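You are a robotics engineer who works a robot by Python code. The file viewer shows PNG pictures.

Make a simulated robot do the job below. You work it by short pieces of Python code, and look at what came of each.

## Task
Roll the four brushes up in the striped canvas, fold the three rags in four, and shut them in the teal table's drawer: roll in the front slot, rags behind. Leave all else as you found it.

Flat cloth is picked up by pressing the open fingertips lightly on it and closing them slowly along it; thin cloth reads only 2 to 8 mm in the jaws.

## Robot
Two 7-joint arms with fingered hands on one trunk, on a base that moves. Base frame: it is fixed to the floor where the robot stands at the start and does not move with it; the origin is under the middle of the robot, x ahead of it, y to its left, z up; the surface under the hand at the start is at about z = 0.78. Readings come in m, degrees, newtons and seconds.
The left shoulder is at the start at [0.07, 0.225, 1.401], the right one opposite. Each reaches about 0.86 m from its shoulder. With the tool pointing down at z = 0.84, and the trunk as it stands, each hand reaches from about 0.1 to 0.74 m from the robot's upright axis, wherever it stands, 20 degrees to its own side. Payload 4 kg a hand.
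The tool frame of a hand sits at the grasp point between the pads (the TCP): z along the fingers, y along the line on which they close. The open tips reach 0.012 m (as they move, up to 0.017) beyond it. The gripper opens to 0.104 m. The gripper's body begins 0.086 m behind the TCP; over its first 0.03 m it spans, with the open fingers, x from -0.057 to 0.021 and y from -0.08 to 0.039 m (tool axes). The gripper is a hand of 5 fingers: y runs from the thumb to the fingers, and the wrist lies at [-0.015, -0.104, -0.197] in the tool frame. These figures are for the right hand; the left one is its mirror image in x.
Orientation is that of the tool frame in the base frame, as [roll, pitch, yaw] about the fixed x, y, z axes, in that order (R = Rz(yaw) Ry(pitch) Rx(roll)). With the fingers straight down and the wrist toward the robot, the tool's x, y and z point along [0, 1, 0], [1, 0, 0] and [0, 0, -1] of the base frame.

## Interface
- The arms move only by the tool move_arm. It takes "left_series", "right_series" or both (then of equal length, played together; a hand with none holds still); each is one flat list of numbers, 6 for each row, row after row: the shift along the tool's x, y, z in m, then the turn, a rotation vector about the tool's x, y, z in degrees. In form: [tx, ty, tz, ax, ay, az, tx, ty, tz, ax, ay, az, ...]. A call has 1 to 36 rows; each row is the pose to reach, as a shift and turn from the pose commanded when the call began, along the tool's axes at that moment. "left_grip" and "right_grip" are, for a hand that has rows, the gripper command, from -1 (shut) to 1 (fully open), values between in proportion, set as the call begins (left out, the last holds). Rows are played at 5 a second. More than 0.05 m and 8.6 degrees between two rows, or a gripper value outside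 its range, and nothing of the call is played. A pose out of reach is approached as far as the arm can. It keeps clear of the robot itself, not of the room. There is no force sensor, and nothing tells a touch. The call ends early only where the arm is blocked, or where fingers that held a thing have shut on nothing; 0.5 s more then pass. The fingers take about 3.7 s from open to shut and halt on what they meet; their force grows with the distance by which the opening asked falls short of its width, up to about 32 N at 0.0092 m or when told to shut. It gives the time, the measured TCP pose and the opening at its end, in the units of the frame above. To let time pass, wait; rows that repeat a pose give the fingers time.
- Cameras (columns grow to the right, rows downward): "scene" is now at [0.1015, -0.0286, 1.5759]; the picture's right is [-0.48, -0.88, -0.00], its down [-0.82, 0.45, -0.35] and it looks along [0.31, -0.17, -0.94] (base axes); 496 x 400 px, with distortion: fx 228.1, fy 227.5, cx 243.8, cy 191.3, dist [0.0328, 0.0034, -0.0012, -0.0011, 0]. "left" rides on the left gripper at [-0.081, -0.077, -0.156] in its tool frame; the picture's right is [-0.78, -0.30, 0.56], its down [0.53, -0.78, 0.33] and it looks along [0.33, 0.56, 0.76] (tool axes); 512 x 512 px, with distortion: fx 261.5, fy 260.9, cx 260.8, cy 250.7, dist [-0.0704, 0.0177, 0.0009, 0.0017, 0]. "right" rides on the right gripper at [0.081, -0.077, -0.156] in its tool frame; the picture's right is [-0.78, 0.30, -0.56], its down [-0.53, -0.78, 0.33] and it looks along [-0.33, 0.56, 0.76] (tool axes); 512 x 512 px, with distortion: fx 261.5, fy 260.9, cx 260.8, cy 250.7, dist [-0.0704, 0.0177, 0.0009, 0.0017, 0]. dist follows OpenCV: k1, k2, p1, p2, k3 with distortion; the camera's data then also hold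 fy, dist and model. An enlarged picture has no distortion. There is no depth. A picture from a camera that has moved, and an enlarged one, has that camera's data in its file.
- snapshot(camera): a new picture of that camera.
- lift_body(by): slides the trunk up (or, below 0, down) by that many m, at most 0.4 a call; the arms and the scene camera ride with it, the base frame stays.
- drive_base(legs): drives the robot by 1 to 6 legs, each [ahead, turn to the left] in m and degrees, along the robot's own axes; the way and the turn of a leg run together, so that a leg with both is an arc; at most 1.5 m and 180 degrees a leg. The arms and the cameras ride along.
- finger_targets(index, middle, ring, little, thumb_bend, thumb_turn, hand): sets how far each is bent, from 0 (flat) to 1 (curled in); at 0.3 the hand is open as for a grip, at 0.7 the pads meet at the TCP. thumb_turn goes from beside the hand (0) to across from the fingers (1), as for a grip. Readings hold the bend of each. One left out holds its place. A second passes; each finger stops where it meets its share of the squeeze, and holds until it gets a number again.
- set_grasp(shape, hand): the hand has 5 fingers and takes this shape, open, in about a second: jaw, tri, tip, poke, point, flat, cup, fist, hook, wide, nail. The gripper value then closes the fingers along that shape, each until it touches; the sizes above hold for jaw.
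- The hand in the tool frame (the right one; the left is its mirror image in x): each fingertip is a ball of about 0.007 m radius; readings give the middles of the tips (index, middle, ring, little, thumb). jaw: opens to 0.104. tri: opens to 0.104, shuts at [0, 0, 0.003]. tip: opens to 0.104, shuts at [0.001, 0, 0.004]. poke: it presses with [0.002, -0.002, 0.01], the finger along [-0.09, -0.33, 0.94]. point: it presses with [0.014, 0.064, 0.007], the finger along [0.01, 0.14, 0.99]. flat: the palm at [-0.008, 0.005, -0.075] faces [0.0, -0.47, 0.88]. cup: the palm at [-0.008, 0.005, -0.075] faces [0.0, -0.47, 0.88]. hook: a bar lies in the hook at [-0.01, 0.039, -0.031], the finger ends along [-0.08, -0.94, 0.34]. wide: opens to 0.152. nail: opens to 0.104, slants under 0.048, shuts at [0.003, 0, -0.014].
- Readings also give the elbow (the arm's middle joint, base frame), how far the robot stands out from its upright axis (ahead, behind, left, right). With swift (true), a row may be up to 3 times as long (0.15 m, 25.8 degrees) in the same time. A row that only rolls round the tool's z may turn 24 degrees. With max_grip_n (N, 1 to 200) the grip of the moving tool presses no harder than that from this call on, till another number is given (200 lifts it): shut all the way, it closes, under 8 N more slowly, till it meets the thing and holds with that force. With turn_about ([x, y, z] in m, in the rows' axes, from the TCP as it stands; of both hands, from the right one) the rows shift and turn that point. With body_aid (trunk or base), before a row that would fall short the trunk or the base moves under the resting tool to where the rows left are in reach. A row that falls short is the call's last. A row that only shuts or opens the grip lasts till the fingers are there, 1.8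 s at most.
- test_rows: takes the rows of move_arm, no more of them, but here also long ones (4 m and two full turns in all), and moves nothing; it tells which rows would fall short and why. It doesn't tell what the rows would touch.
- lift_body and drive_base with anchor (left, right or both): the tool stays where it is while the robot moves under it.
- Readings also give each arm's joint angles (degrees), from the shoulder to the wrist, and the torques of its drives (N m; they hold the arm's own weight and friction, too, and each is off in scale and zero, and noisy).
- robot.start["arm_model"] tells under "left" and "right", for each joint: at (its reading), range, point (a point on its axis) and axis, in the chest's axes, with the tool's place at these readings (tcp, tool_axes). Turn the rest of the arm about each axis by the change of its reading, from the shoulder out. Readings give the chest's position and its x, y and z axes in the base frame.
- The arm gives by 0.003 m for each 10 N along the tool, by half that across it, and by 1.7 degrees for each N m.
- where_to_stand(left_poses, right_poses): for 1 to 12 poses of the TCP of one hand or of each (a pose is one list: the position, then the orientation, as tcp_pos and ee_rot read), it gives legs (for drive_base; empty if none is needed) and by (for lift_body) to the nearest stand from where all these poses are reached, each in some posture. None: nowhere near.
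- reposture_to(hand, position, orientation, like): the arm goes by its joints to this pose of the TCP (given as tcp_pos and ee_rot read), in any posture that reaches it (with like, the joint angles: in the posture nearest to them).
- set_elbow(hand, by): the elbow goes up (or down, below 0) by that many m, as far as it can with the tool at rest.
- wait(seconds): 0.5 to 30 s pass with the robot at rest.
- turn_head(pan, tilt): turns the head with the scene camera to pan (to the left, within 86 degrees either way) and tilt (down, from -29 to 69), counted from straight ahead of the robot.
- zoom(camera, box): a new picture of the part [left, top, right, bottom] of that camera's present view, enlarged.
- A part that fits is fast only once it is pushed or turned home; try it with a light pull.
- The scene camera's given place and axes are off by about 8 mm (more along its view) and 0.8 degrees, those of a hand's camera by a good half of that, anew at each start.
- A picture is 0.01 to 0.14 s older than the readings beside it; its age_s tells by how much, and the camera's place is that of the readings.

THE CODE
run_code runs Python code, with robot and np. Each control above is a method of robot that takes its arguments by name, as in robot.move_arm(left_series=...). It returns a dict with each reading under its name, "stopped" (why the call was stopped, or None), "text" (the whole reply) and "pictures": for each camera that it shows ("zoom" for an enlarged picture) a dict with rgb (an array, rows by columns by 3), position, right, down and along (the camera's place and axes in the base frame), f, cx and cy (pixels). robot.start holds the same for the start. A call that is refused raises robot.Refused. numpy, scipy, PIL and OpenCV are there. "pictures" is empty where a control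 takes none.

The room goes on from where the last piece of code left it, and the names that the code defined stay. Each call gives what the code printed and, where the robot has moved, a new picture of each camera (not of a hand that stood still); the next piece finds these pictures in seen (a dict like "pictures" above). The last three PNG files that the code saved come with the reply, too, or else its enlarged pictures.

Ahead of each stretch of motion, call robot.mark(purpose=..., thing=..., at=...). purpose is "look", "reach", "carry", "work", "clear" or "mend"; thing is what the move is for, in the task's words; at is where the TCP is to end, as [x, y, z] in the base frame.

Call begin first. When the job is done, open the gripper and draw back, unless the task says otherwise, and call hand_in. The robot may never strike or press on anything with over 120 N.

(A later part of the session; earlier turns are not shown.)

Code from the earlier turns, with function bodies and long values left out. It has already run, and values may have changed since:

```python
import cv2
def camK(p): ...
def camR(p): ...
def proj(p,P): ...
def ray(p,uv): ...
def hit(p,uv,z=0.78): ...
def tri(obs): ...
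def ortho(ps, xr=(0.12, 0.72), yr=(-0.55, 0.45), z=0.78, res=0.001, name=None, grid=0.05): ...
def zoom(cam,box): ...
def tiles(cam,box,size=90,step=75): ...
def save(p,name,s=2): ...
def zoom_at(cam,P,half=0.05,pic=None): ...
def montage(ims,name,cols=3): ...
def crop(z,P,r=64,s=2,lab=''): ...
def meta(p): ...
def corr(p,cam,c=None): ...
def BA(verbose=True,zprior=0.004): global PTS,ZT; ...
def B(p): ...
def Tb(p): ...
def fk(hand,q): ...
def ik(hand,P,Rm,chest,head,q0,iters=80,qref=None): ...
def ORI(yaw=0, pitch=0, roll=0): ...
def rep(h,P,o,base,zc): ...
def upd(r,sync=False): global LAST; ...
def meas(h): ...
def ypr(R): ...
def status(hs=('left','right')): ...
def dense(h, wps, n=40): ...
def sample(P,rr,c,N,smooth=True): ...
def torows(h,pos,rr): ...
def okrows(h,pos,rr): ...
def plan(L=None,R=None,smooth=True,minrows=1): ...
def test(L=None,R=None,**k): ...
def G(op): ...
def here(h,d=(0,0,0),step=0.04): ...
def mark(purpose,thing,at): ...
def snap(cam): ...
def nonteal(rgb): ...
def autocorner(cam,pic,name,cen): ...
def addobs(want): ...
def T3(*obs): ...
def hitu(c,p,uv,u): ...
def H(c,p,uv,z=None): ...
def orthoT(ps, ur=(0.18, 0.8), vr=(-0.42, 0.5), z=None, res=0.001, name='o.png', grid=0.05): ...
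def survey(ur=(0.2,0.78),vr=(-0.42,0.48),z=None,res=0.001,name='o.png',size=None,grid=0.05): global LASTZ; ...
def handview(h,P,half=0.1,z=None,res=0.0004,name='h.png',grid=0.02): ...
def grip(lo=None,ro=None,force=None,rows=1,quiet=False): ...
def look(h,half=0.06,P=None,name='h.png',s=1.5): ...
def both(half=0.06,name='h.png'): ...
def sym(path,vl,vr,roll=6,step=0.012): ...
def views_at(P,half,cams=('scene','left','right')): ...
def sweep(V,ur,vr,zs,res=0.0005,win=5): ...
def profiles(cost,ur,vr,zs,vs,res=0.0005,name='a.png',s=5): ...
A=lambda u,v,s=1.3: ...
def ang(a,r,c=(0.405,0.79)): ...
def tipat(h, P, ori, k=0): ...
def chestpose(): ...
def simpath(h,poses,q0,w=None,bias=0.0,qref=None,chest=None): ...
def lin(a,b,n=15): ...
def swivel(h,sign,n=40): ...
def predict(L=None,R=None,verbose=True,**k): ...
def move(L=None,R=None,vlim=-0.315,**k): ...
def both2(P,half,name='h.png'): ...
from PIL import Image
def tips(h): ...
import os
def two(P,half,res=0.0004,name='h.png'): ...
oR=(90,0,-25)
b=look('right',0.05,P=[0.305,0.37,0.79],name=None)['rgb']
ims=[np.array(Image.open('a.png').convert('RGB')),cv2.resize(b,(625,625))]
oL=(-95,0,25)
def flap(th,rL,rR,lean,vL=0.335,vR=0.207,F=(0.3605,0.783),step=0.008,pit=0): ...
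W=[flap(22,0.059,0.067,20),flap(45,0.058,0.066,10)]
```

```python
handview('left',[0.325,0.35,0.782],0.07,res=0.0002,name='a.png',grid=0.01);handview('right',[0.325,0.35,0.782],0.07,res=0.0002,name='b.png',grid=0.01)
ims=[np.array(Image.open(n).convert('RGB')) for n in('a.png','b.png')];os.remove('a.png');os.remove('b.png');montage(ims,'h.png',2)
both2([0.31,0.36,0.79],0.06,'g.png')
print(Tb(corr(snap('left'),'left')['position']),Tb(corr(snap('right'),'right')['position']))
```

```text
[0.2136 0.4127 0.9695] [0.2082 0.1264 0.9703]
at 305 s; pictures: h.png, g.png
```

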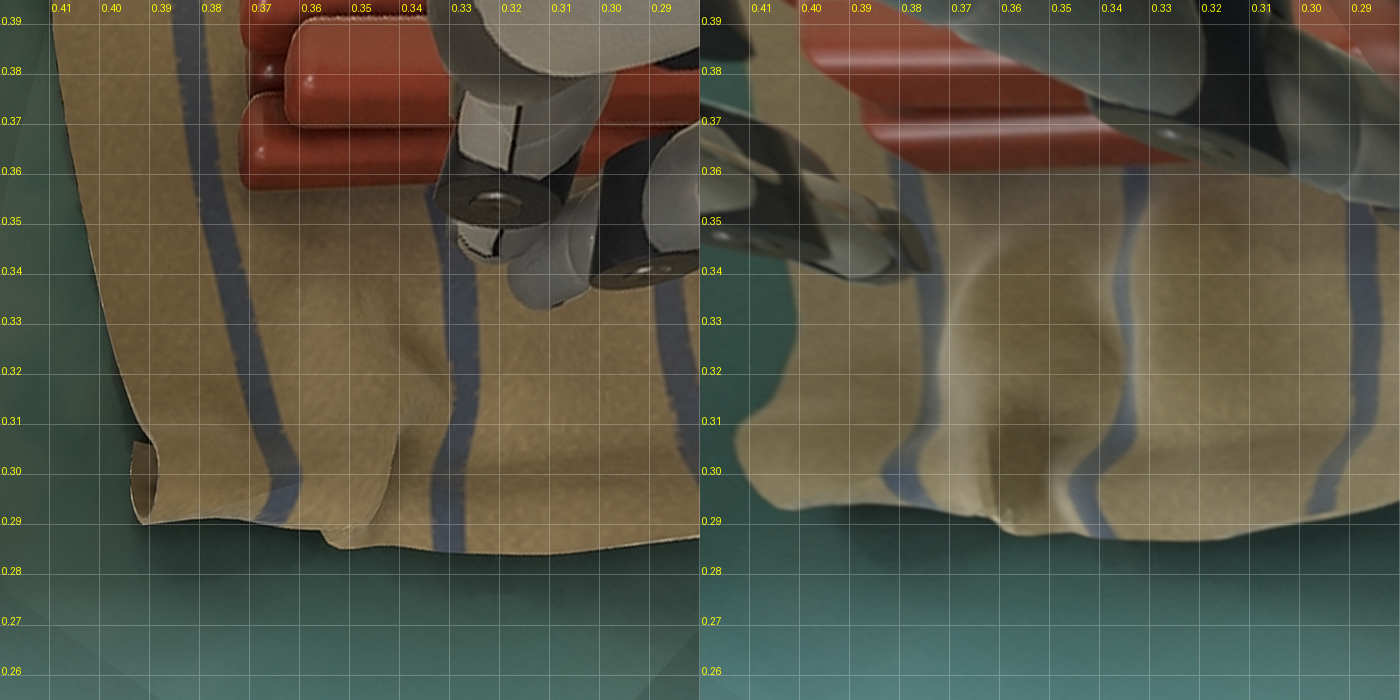

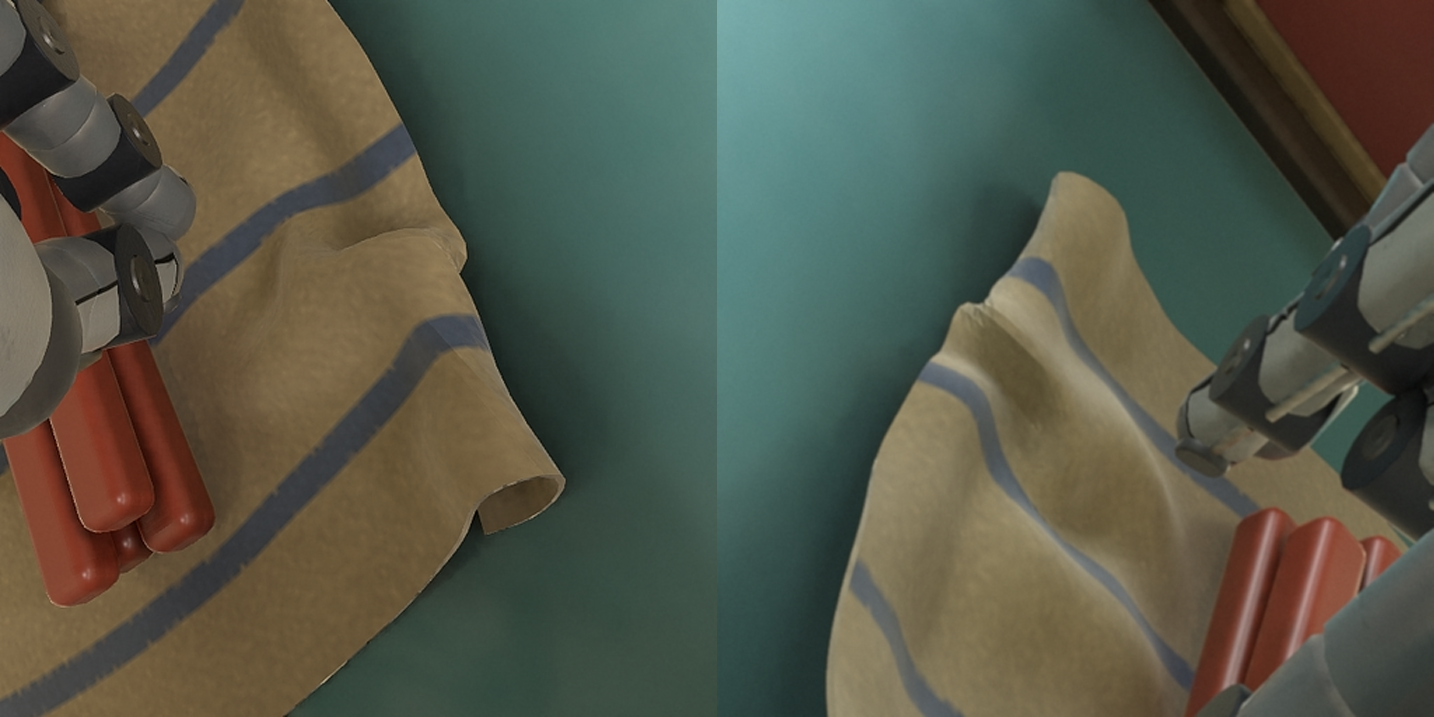

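```python
mark('mend','striped canvas',[0.2935,0.359,0.792])
oL=(0,0,-6)
move(L=[([0.305,0.362,0.84],(-45,0,0),0.03,8),([0.2935,0.36,0.828],oL,0.03,8)],lo=0.03,quiet=True)
upd(robot.set_grasp(shape='jaw',hand='left'))
move(L=[([0.2935,0.36,0.806],oL,0.003)],lo=0.024,minrows=13)
print(tips('left').round(4))
both2([0.30,0.36,0.79],0.06,'g.png')
```

```text
left tcp [0.294  0.3602 0.8062] ypr [ 0.  -0.1 -5.8] err mm [0.5 0.2 0.2] open 0.0242 q [-24.  53. -34. 126. -10. -50.  70.] elb [-0.    0.62  1.11]
t 313.5 stopped None chest [-0.0031  0.1346  1.3017]
[[0.3132 0.3541 0.8032]
 [0.3125 0.3702 0.8014]
 [0.3131 0.3884 0.8028]
 [0.317  0.4041 0.8138]
 [0.2738 0.3598 0.8025]]
at 313 s; pictures: scene, left, g.png
```

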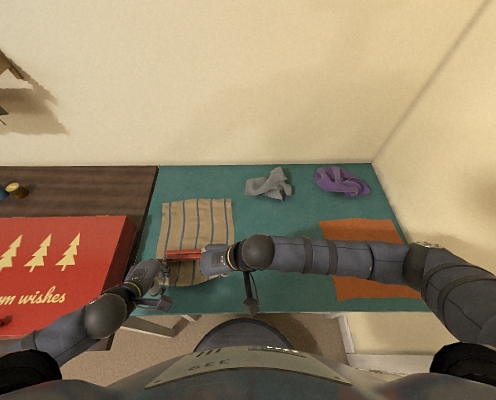

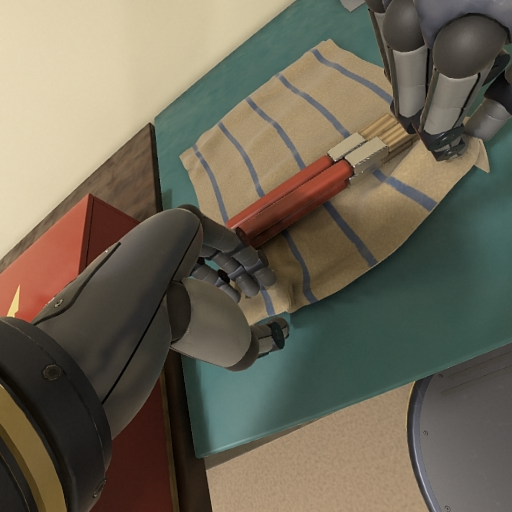

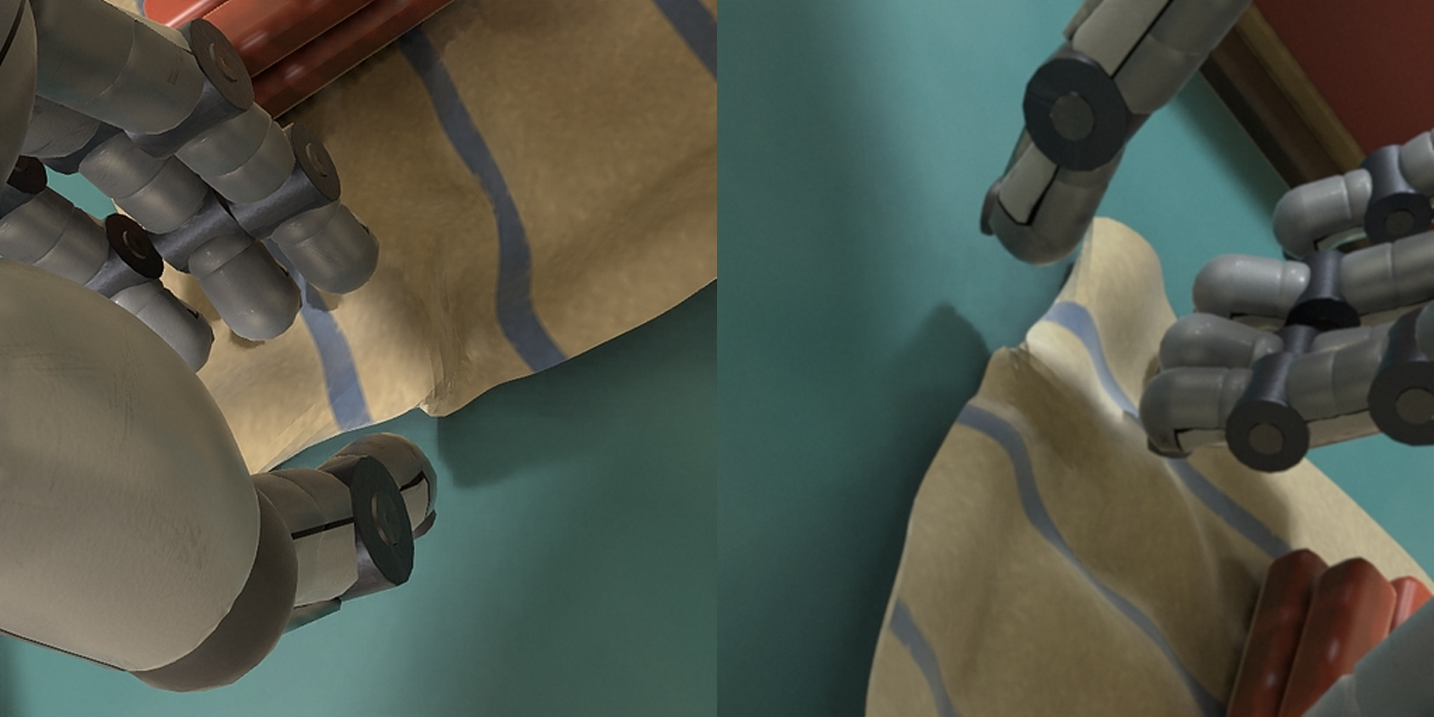

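```python
oL=(0,0,-4)
move(L=[([0.2915,0.361,0.792],oL,0.005)],quiet=True)
print(tips('left').round(4))
move(L=[([0.3025,0.361,0.792],oL,0.003)],lo=0,force=10,minrows=5)
print(tips('left').round(4))
both2([0.30,0.36,0.79],0.06,'g.png')
```

```text
[[0.3111 0.3546 0.79  ]
 [0.3106 0.3712 0.7894]
 [0.311  0.3889 0.7904]
 [0.3149 0.4043 0.8019]
 [0.2717 0.3604 0.7893]]
left tcp [0.3029 0.3612 0.7938] ypr [ 0.  -0.2 -4.2] err mm [0.4 0.2 1.8] open 0.0 q [-22.  51. -36. 123. -11. -50.  68.] elb [0.   0.61 1.1 ]
t 315.9 stopped None chest [-0.0034  0.1343  1.3018]
[[0.3058 0.3538 0.7902]
 [0.306  0.371  0.7896]
 [0.3027 0.3896 0.7914]
 [0.3052 0.4044 0.8023]
 [0.2917 0.3604 0.7899]]
at 316 s; pictures: scene, left, g.png
```

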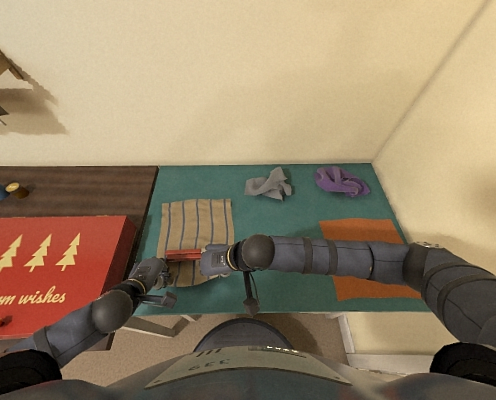

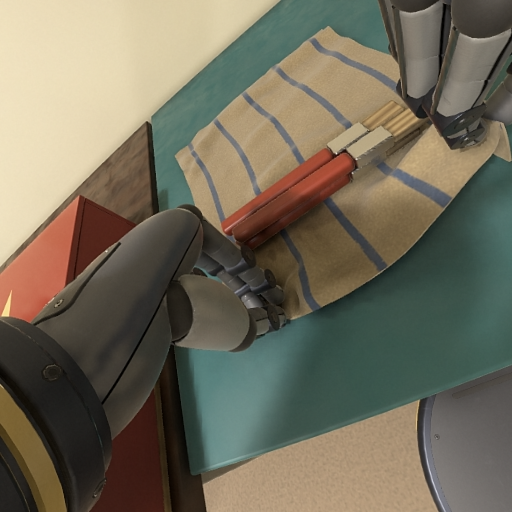

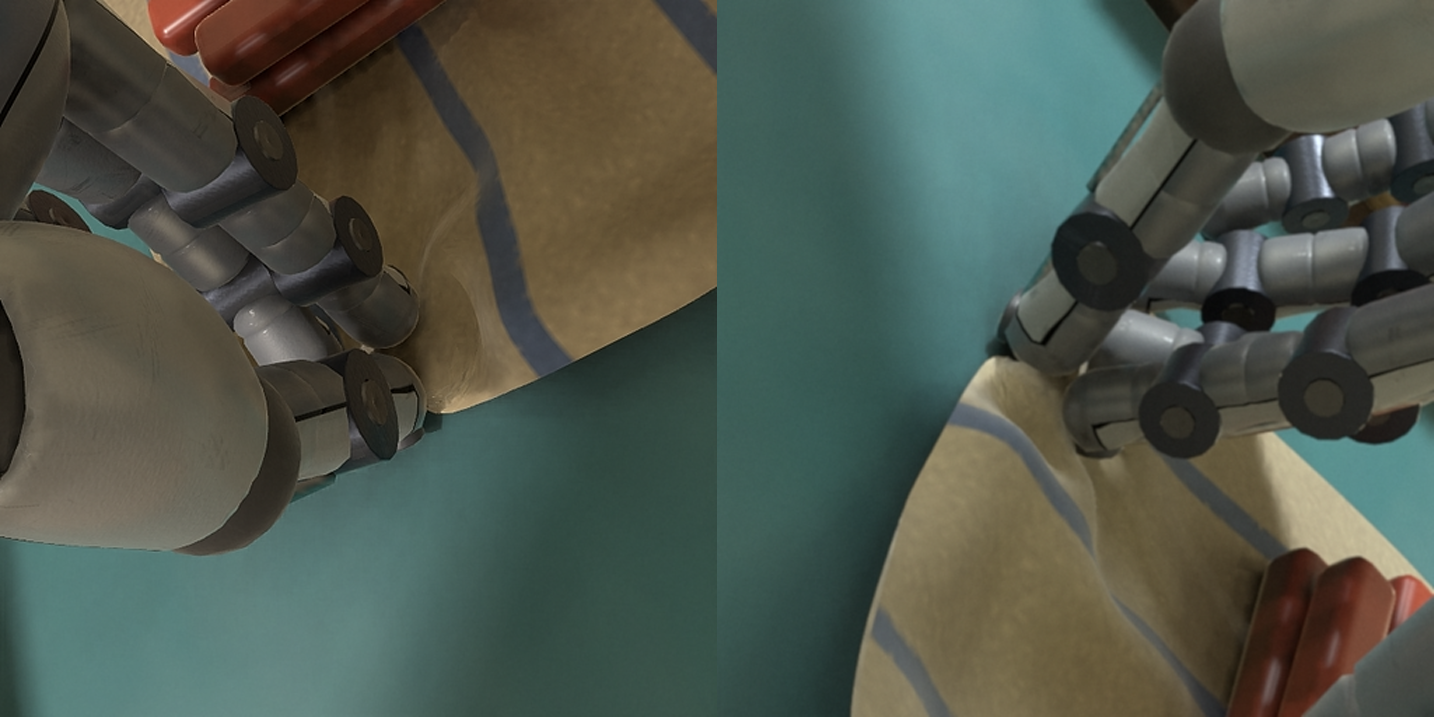

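```python
move(L=[([0.309,0.361,0.812],oL,0.005)])
print(tips('left').round(4))
both2([0.31,0.36,0.80],0.06,'g.png')
```

```text
left tcp [0.3091 0.3611 0.8123] ypr [ 0.  -0.1 -4.3] err mm [0.1 0.1 0.3] open 0.0 q [-20.  53. -36. 126.  -8. -53.  68.] elb [0.01 0.62 1.1 ]
t 317.4 stopped None chest [-0.003   0.1345  1.3017]
[[0.3106 0.3555 0.8083]
 [0.3132 0.3717 0.8073]
 [0.3089 0.3895 0.8099]
 [0.31   0.4046 0.8212]
 [0.3024 0.3607 0.8092]]
at 317 s; pictures: scene, left, g.png
```

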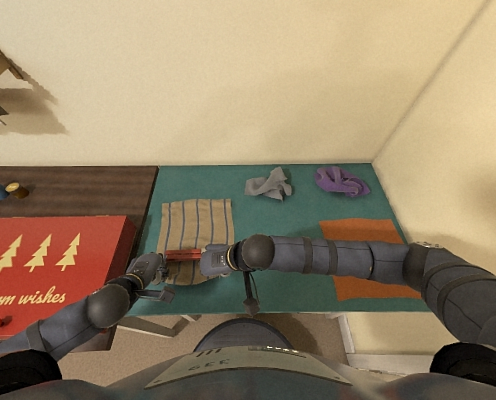

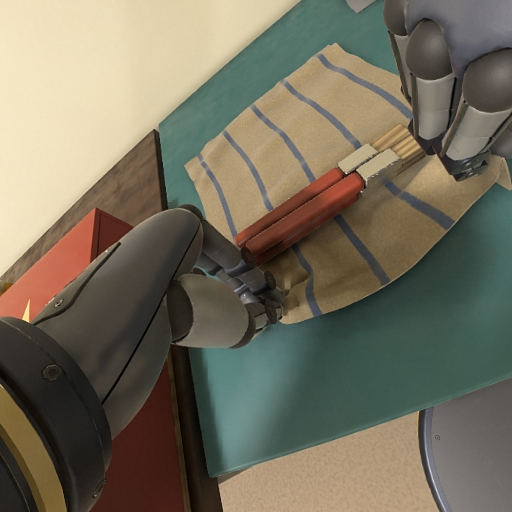

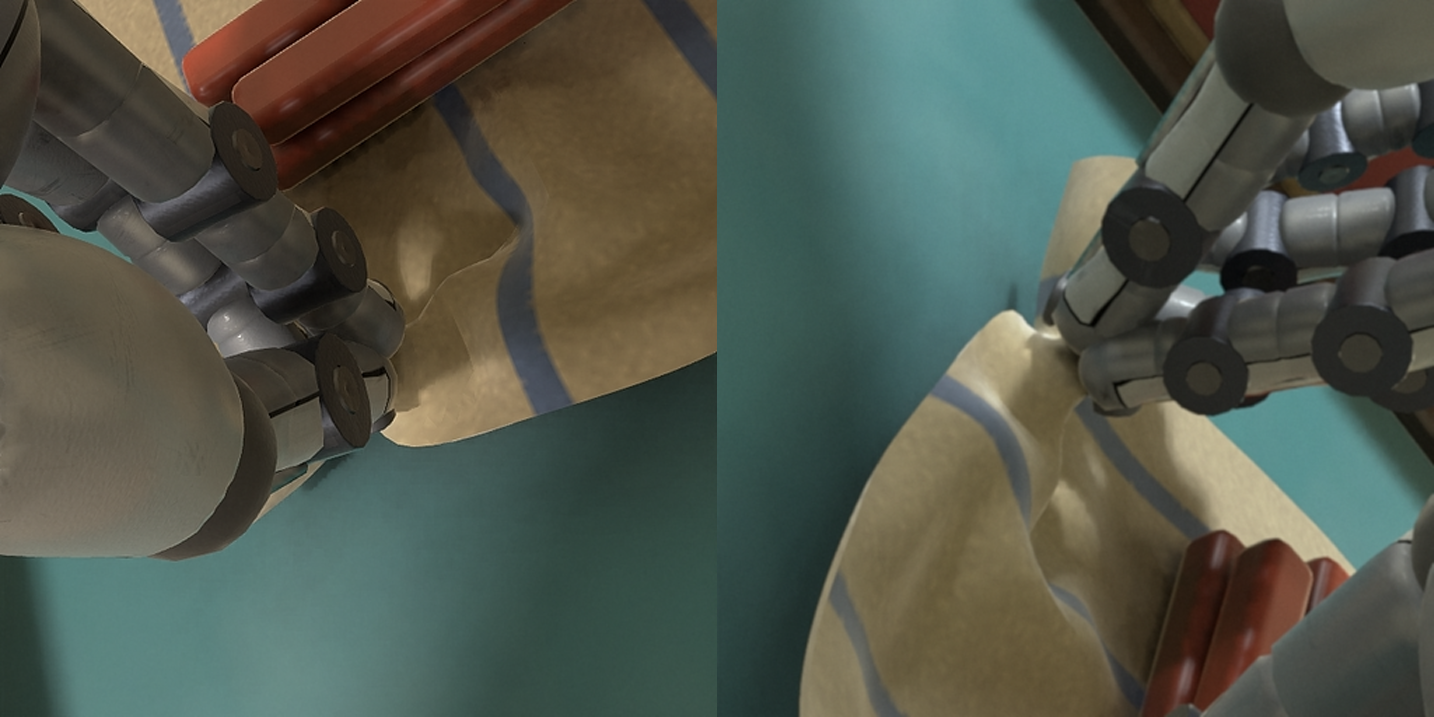

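```python
mark('work','striped canvas',[0.40,0.27,0.815])
wr=[flap(55,0.058,0.066,6)[1],flap(78,0.058,0.066,-4)[1]]
move(L=[([0.322,0.361,0.829],(0,2,-6),0.007),([0.345,0.361,0.843],(0,8,-8),0.007)],R=wr)
print(tips('left').round(4),tips('right')[[0,4]].round(4))
both2([0.35,0.29,0.81],0.10,'g.png')
```

```text
left tcp [0.3445 0.3613 0.8429] ypr [-0.1  8.  -7.8] err mm [-0.5  0.3 -0.1] open 0.0 q [ -7.  56. -36. 126.  17. -59.  60.] elb [0.06 0.63 1.11]
right tcp [0.3467 0.2073 0.8521] ypr [90.3 -0.   4. ] err mm [-0.3  0.3  0.6] open 0.0081 q [ 45.  22. -83.  99.  62. -52. -18.] elb [ 0.29 -0.19  1.08]
t 319.4 stopped None chest [-0.0032  0.1346  1.3017]
[[0.3455 0.3555 0.8391]
 [0.3478 0.3715 0.8367]
 [0.3438 0.3895 0.8388]
 [0.3465 0.4053 0.8489]
 [0.3375 0.3607 0.8408]] [[0.345  0.2139 0.8497]
 [0.3457 0.1976 0.85  ]]
at 320 s; pictures: scene, right, left, g.png
```

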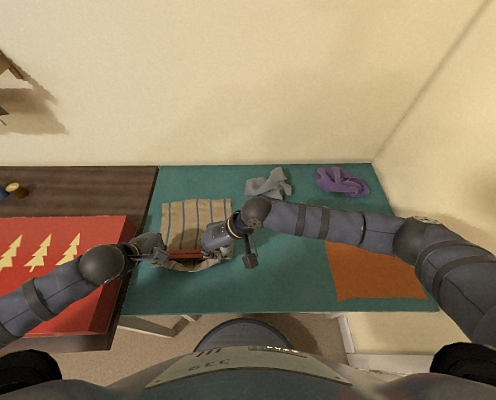

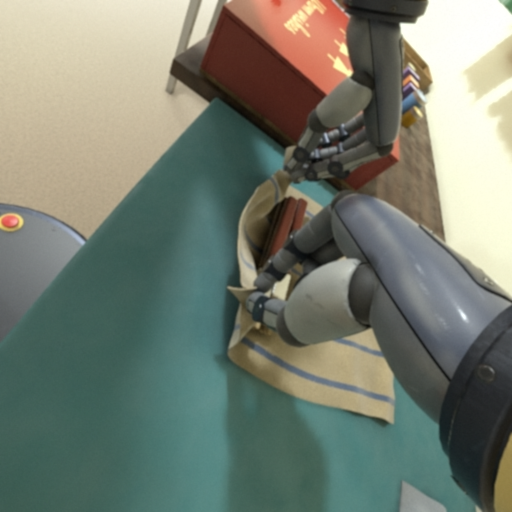

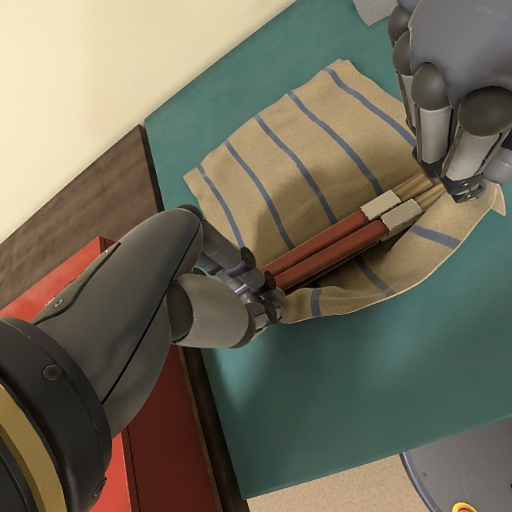

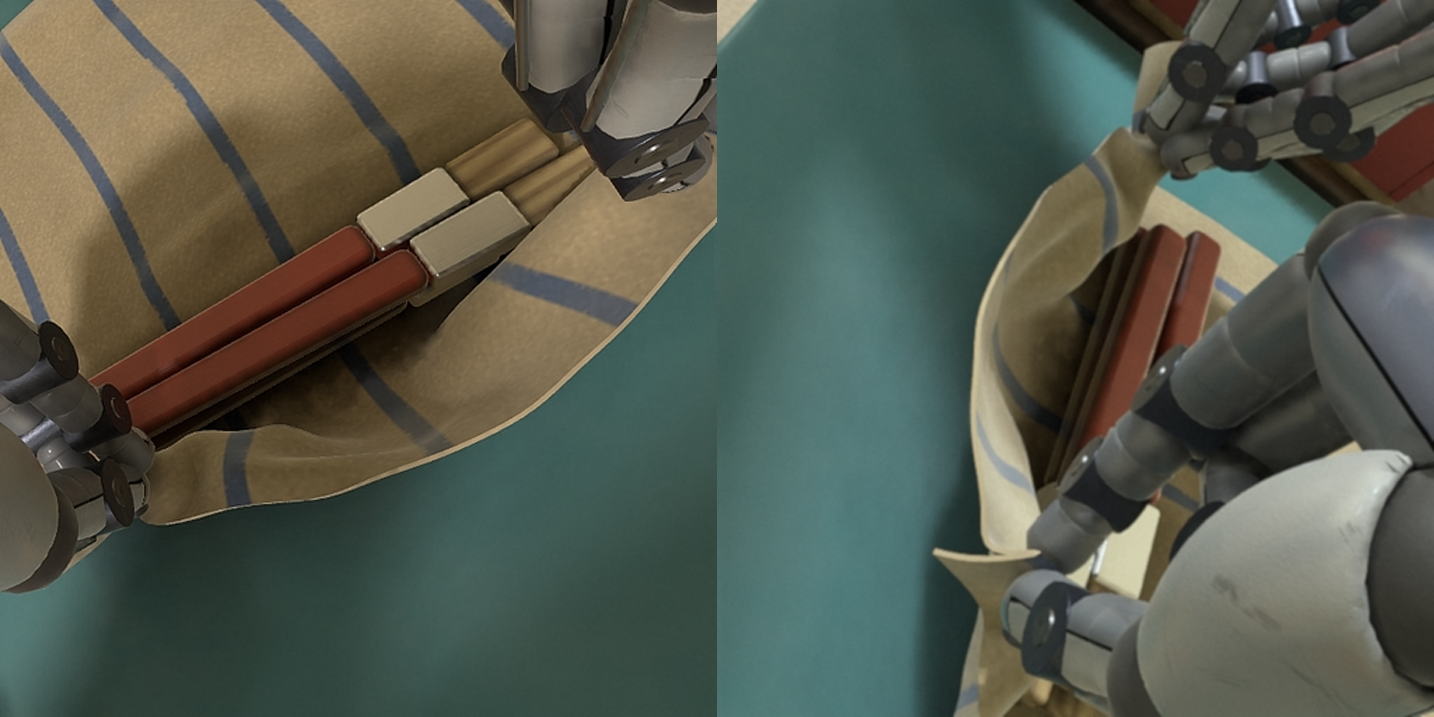

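```python
def rt(u,v,z,lean,step=0.006):
    return (np.array([u,v,z])+0.003*np.array([-np.sin(np.radians(lean)),0,np.cos(np.radians(lean))]),(90,0,-lean),step)
move(L=[([0.366,0.368,0.845],(0,15,-8),0.005)],R=[rt(0.367,0.197,0.849,-13)])
print(tips('left').round(4),tips('right')[[0,4]].round(4))
both2([0.36,0.29,0.81],0.10,'g.png')
```

```text
left tcp [0.3658 0.3685 0.8446] ypr [-0.  15.2 -8.1] err mm [-0.2  0.5 -0.4] open 0.0 q [  2.  55. -37. 121.  31. -65.  53.] elb [0.09 0.62 1.1 ]
right tcp [0.3672 0.1973 0.8525] ypr [90.4  0.  12.8] err mm [-0.5  0.3  0.6] open 0.0081 q [ 48.  20. -81.  90.  79. -54. -28.] elb [ 0.3  -0.19  1.09]
t 321.2 stopped None chest [-0.0031  0.1346  1.3016]
[[0.3663 0.3626 0.8407]
 [0.3683 0.3787 0.838 ]
 [0.3645 0.3967 0.8405]
 [0.3684 0.4125 0.8501]
 [0.3586 0.3679 0.8434]] [[0.3651 0.2039 0.8504]
 [0.3659 0.1876 0.8506]]
at 321 s; pictures: scene, right, left, g.png
```

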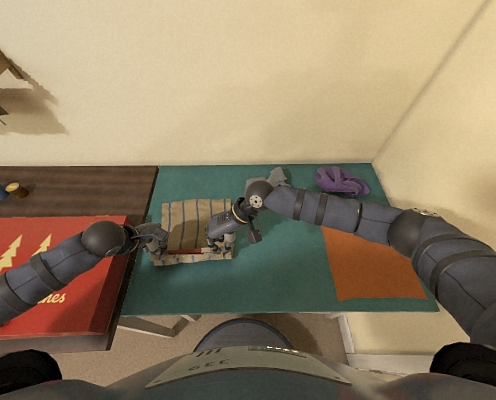

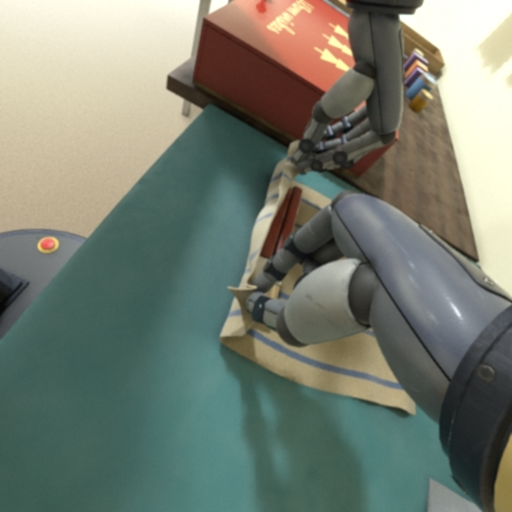

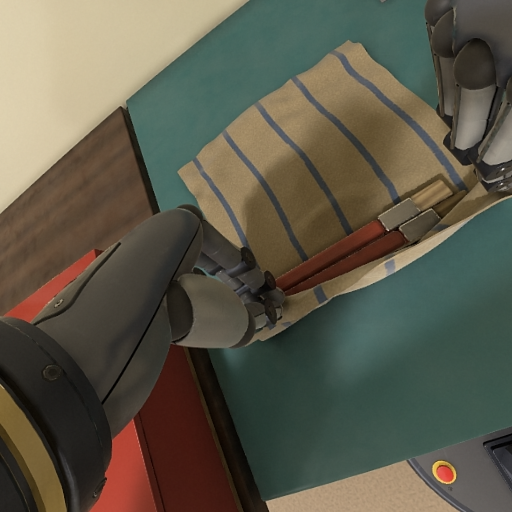

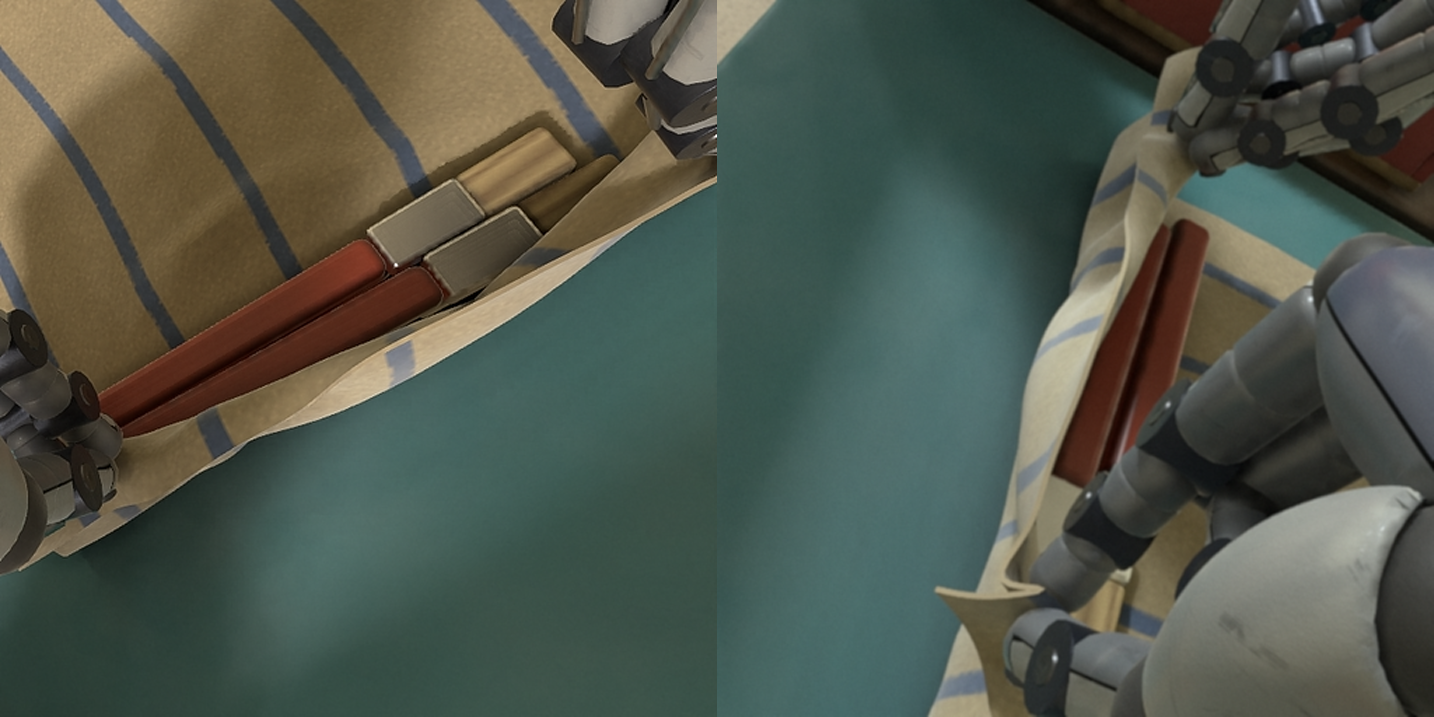

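```python
survey((0.30,0.46),(0.14,0.44),z=0.795,res=0.0003,grid=0.02)
two([0.37,0.28,0.808],0.1,res=0.0003)
```

```text
at 321 s; pictures: o.png, h.png
```

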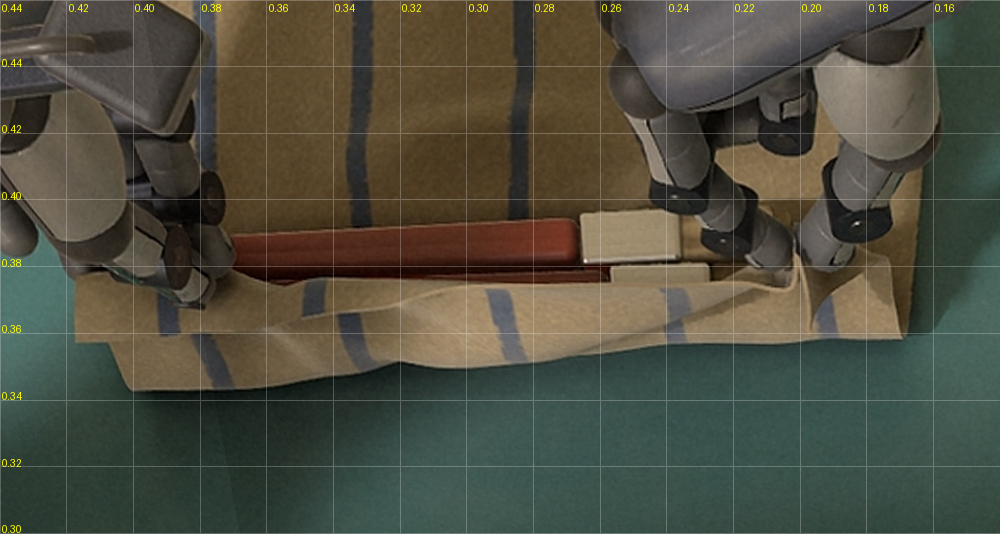

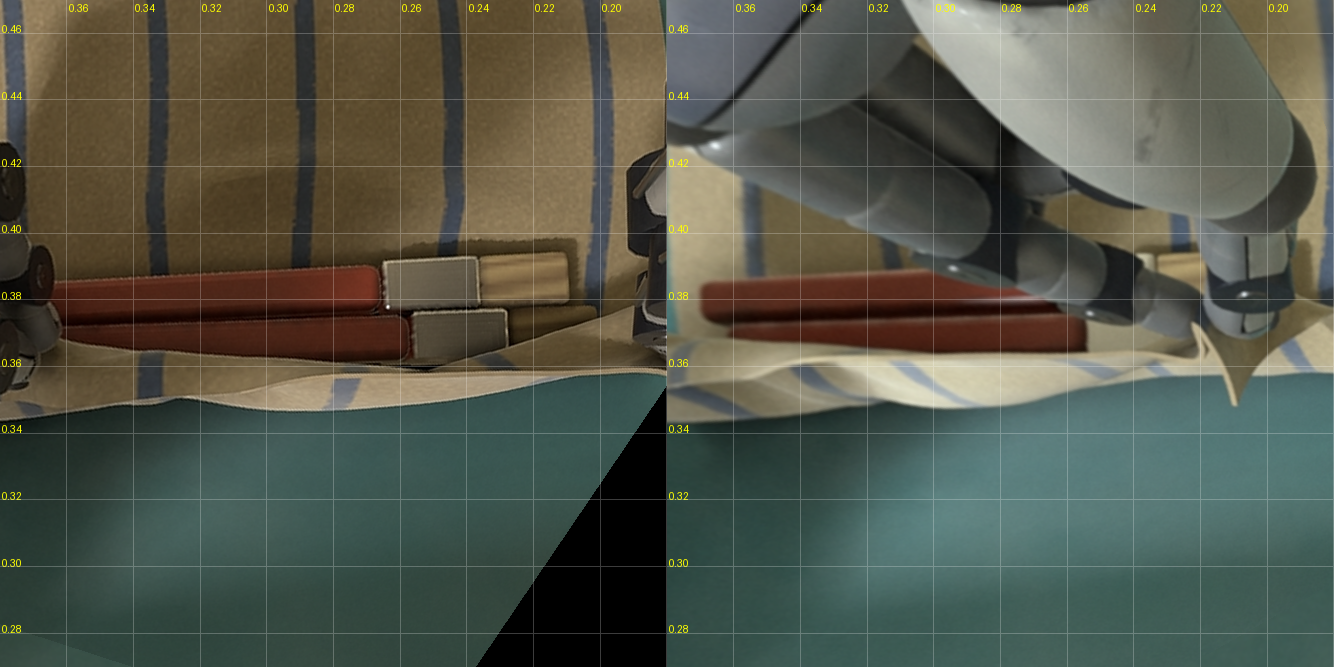

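```python
move(L=[([0.379,0.368,0.841],(0,22,-8),0.005),([0.3905,0.368,0.829],(0,30,-8),0.005)],R=[rt(0.383,0.197,0.8445,-22,0.005),rt(0.398,0.197,0.829,-32,0.005)])
print(tips('left').round(4),tips('right')[[0,4]].round(4))
both2([0.38,0.29,0.81],0.10,'g.png')
survey((0.30,0.46),(0.14,0.44),z=0.80,res=0.0003,grid=0.02)
```

```text
left tcp [0.3902 0.3684 0.829 ] ypr [ 0.  29.7 -8.2] err mm [-0.3  0.4  0. ] open 0.0 q [ 16.  47. -40. 106.  46. -77.  43.] elb [0.15 0.59 1.08]
right tcp [0.3994 0.1973 0.832 ] ypr [90.4  0.1 31.8] err mm [-0.2  0.3  0.5] open 0.0081 q [ 48.   9. -75.  59. 100. -69. -46.] elb [ 0.31 -0.12  1.08]
t 323.5 stopped None chest [-0.0032  0.1346  1.3016]
[[0.3897 0.3625 0.8251]
 [0.3909 0.3786 0.822 ]
 [0.3879 0.3966 0.8253]
 [0.394  0.4124 0.8336]
 [0.3829 0.3678 0.8297]] [[0.3967 0.2039 0.8307]
 [0.3975 0.1876 0.8306]]
at 324 s; pictures: scene, right, left, g.png, o.png
```

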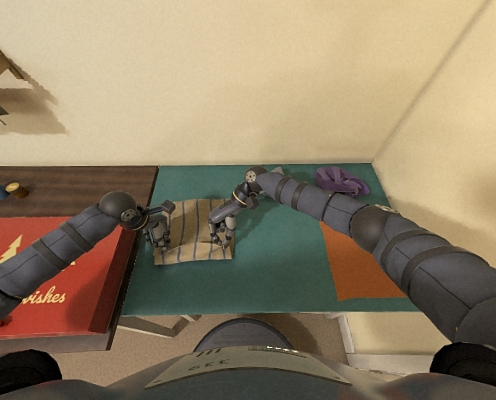

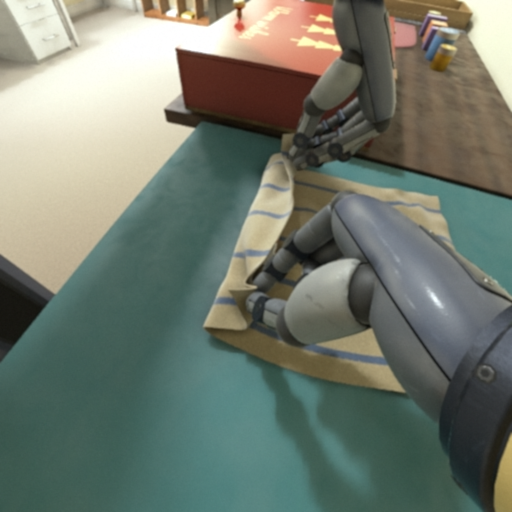

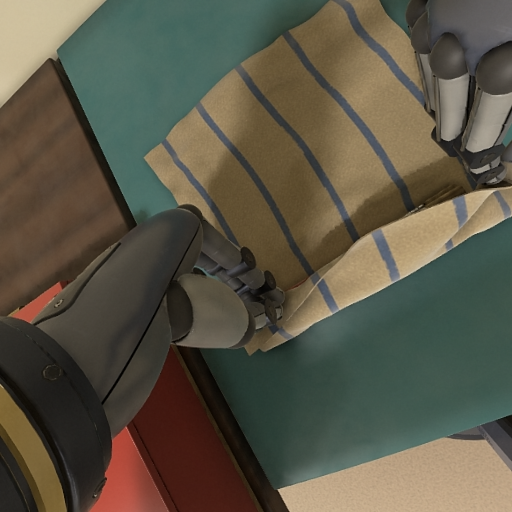

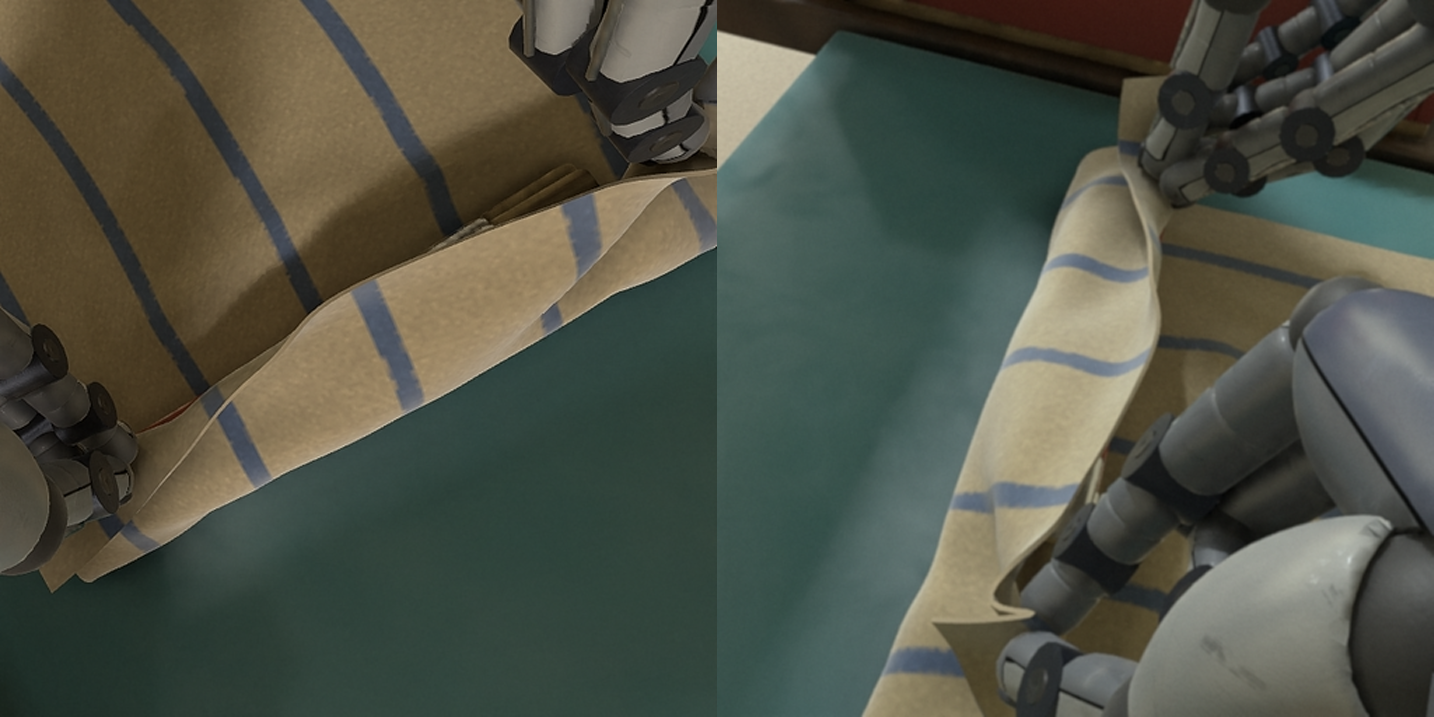

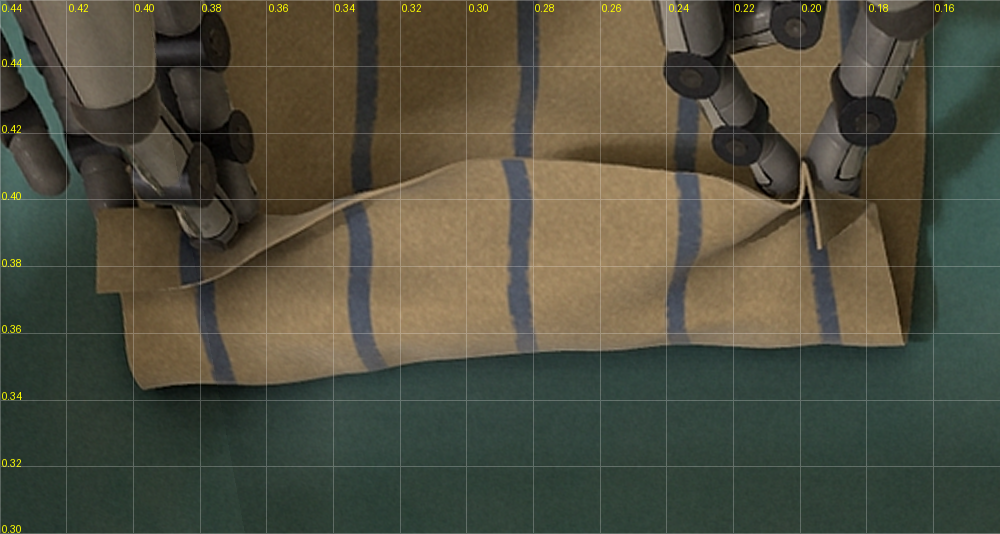

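```python
move(L=[([0.3995,0.368,0.819],(0,34,-8),0.004)],R=[rt(0.4035,0.197,0.813,-36,0.004)])
both2([0.38,0.29,0.81],0.10,'g.png')
mark('clear','striped canvas',[0.44,0.37,0.85])
move(L=[([0.408,0.368,0.821],(0,30,-8),0.004)],R=[rt(0.405,0.189,0.813,-36,0.004)],lo=0.016,ro=0.022,minrows=4,quiet=True)
move(L=[([0.425,0.372,0.836],(-10,24,-8),0.008),([0.47,0.385,0.855],(-45,5,0),0.03,8)],R=[rt(0.42,0.186,0.828,-28,0.008),rt(0.47,0.185,0.85,0,0.03)],lo=0.03,ro=0.03)
survey((0.30,0.62),(0.14,0.44),z=0.795,res=0.0004,grid=0.02)
both2([0.38,0.29,0.80],0.12,'h.png')
```

```text
left tcp [0.3995 0.3682 0.8191] ypr [-0.  34.1 -8.2] err mm [-0.   0.2  0.1] open 0.0 q [ 19.  44. -41. 100.  49. -80.  40.] elb [0.16 0.58 1.07]
right tcp [0.4046 0.1976 0.8158] ypr [90.3 -0.1 35.8] err mm [-0.7  0.6  0.4] open 0.0081 q [ 48.   4. -74.  47. 103. -73. -52.] elb [ 0.31 -0.1   1.08]
t 325.1 stopped None chest [-0.0029  0.1346  1.3016]
left tcp [0.4702 0.3856 0.855 ] ypr [-44.7   5.2  -0. ] err mm [0.2 0.6 0. ] open 0.0298 q [ 21.  53. -43. 101.  60. -51. -14.] elb [0.16 0.62 1.11]
right tcp [0.4694 0.1852 0.8533] ypr [90.3  0.1 -0. ] err mm [-0.6  0.2  0.3] open 0.0285 q [ 52.  18. -79.  80.  78. -51. -40.] elb [ 0.32 -0.18  1.11]
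t 328.9 stopped None chest [-0.0031  0.1345  1.3018]
at 329 s; pictures: scene, right, left, g.png, o.png, h.png
```

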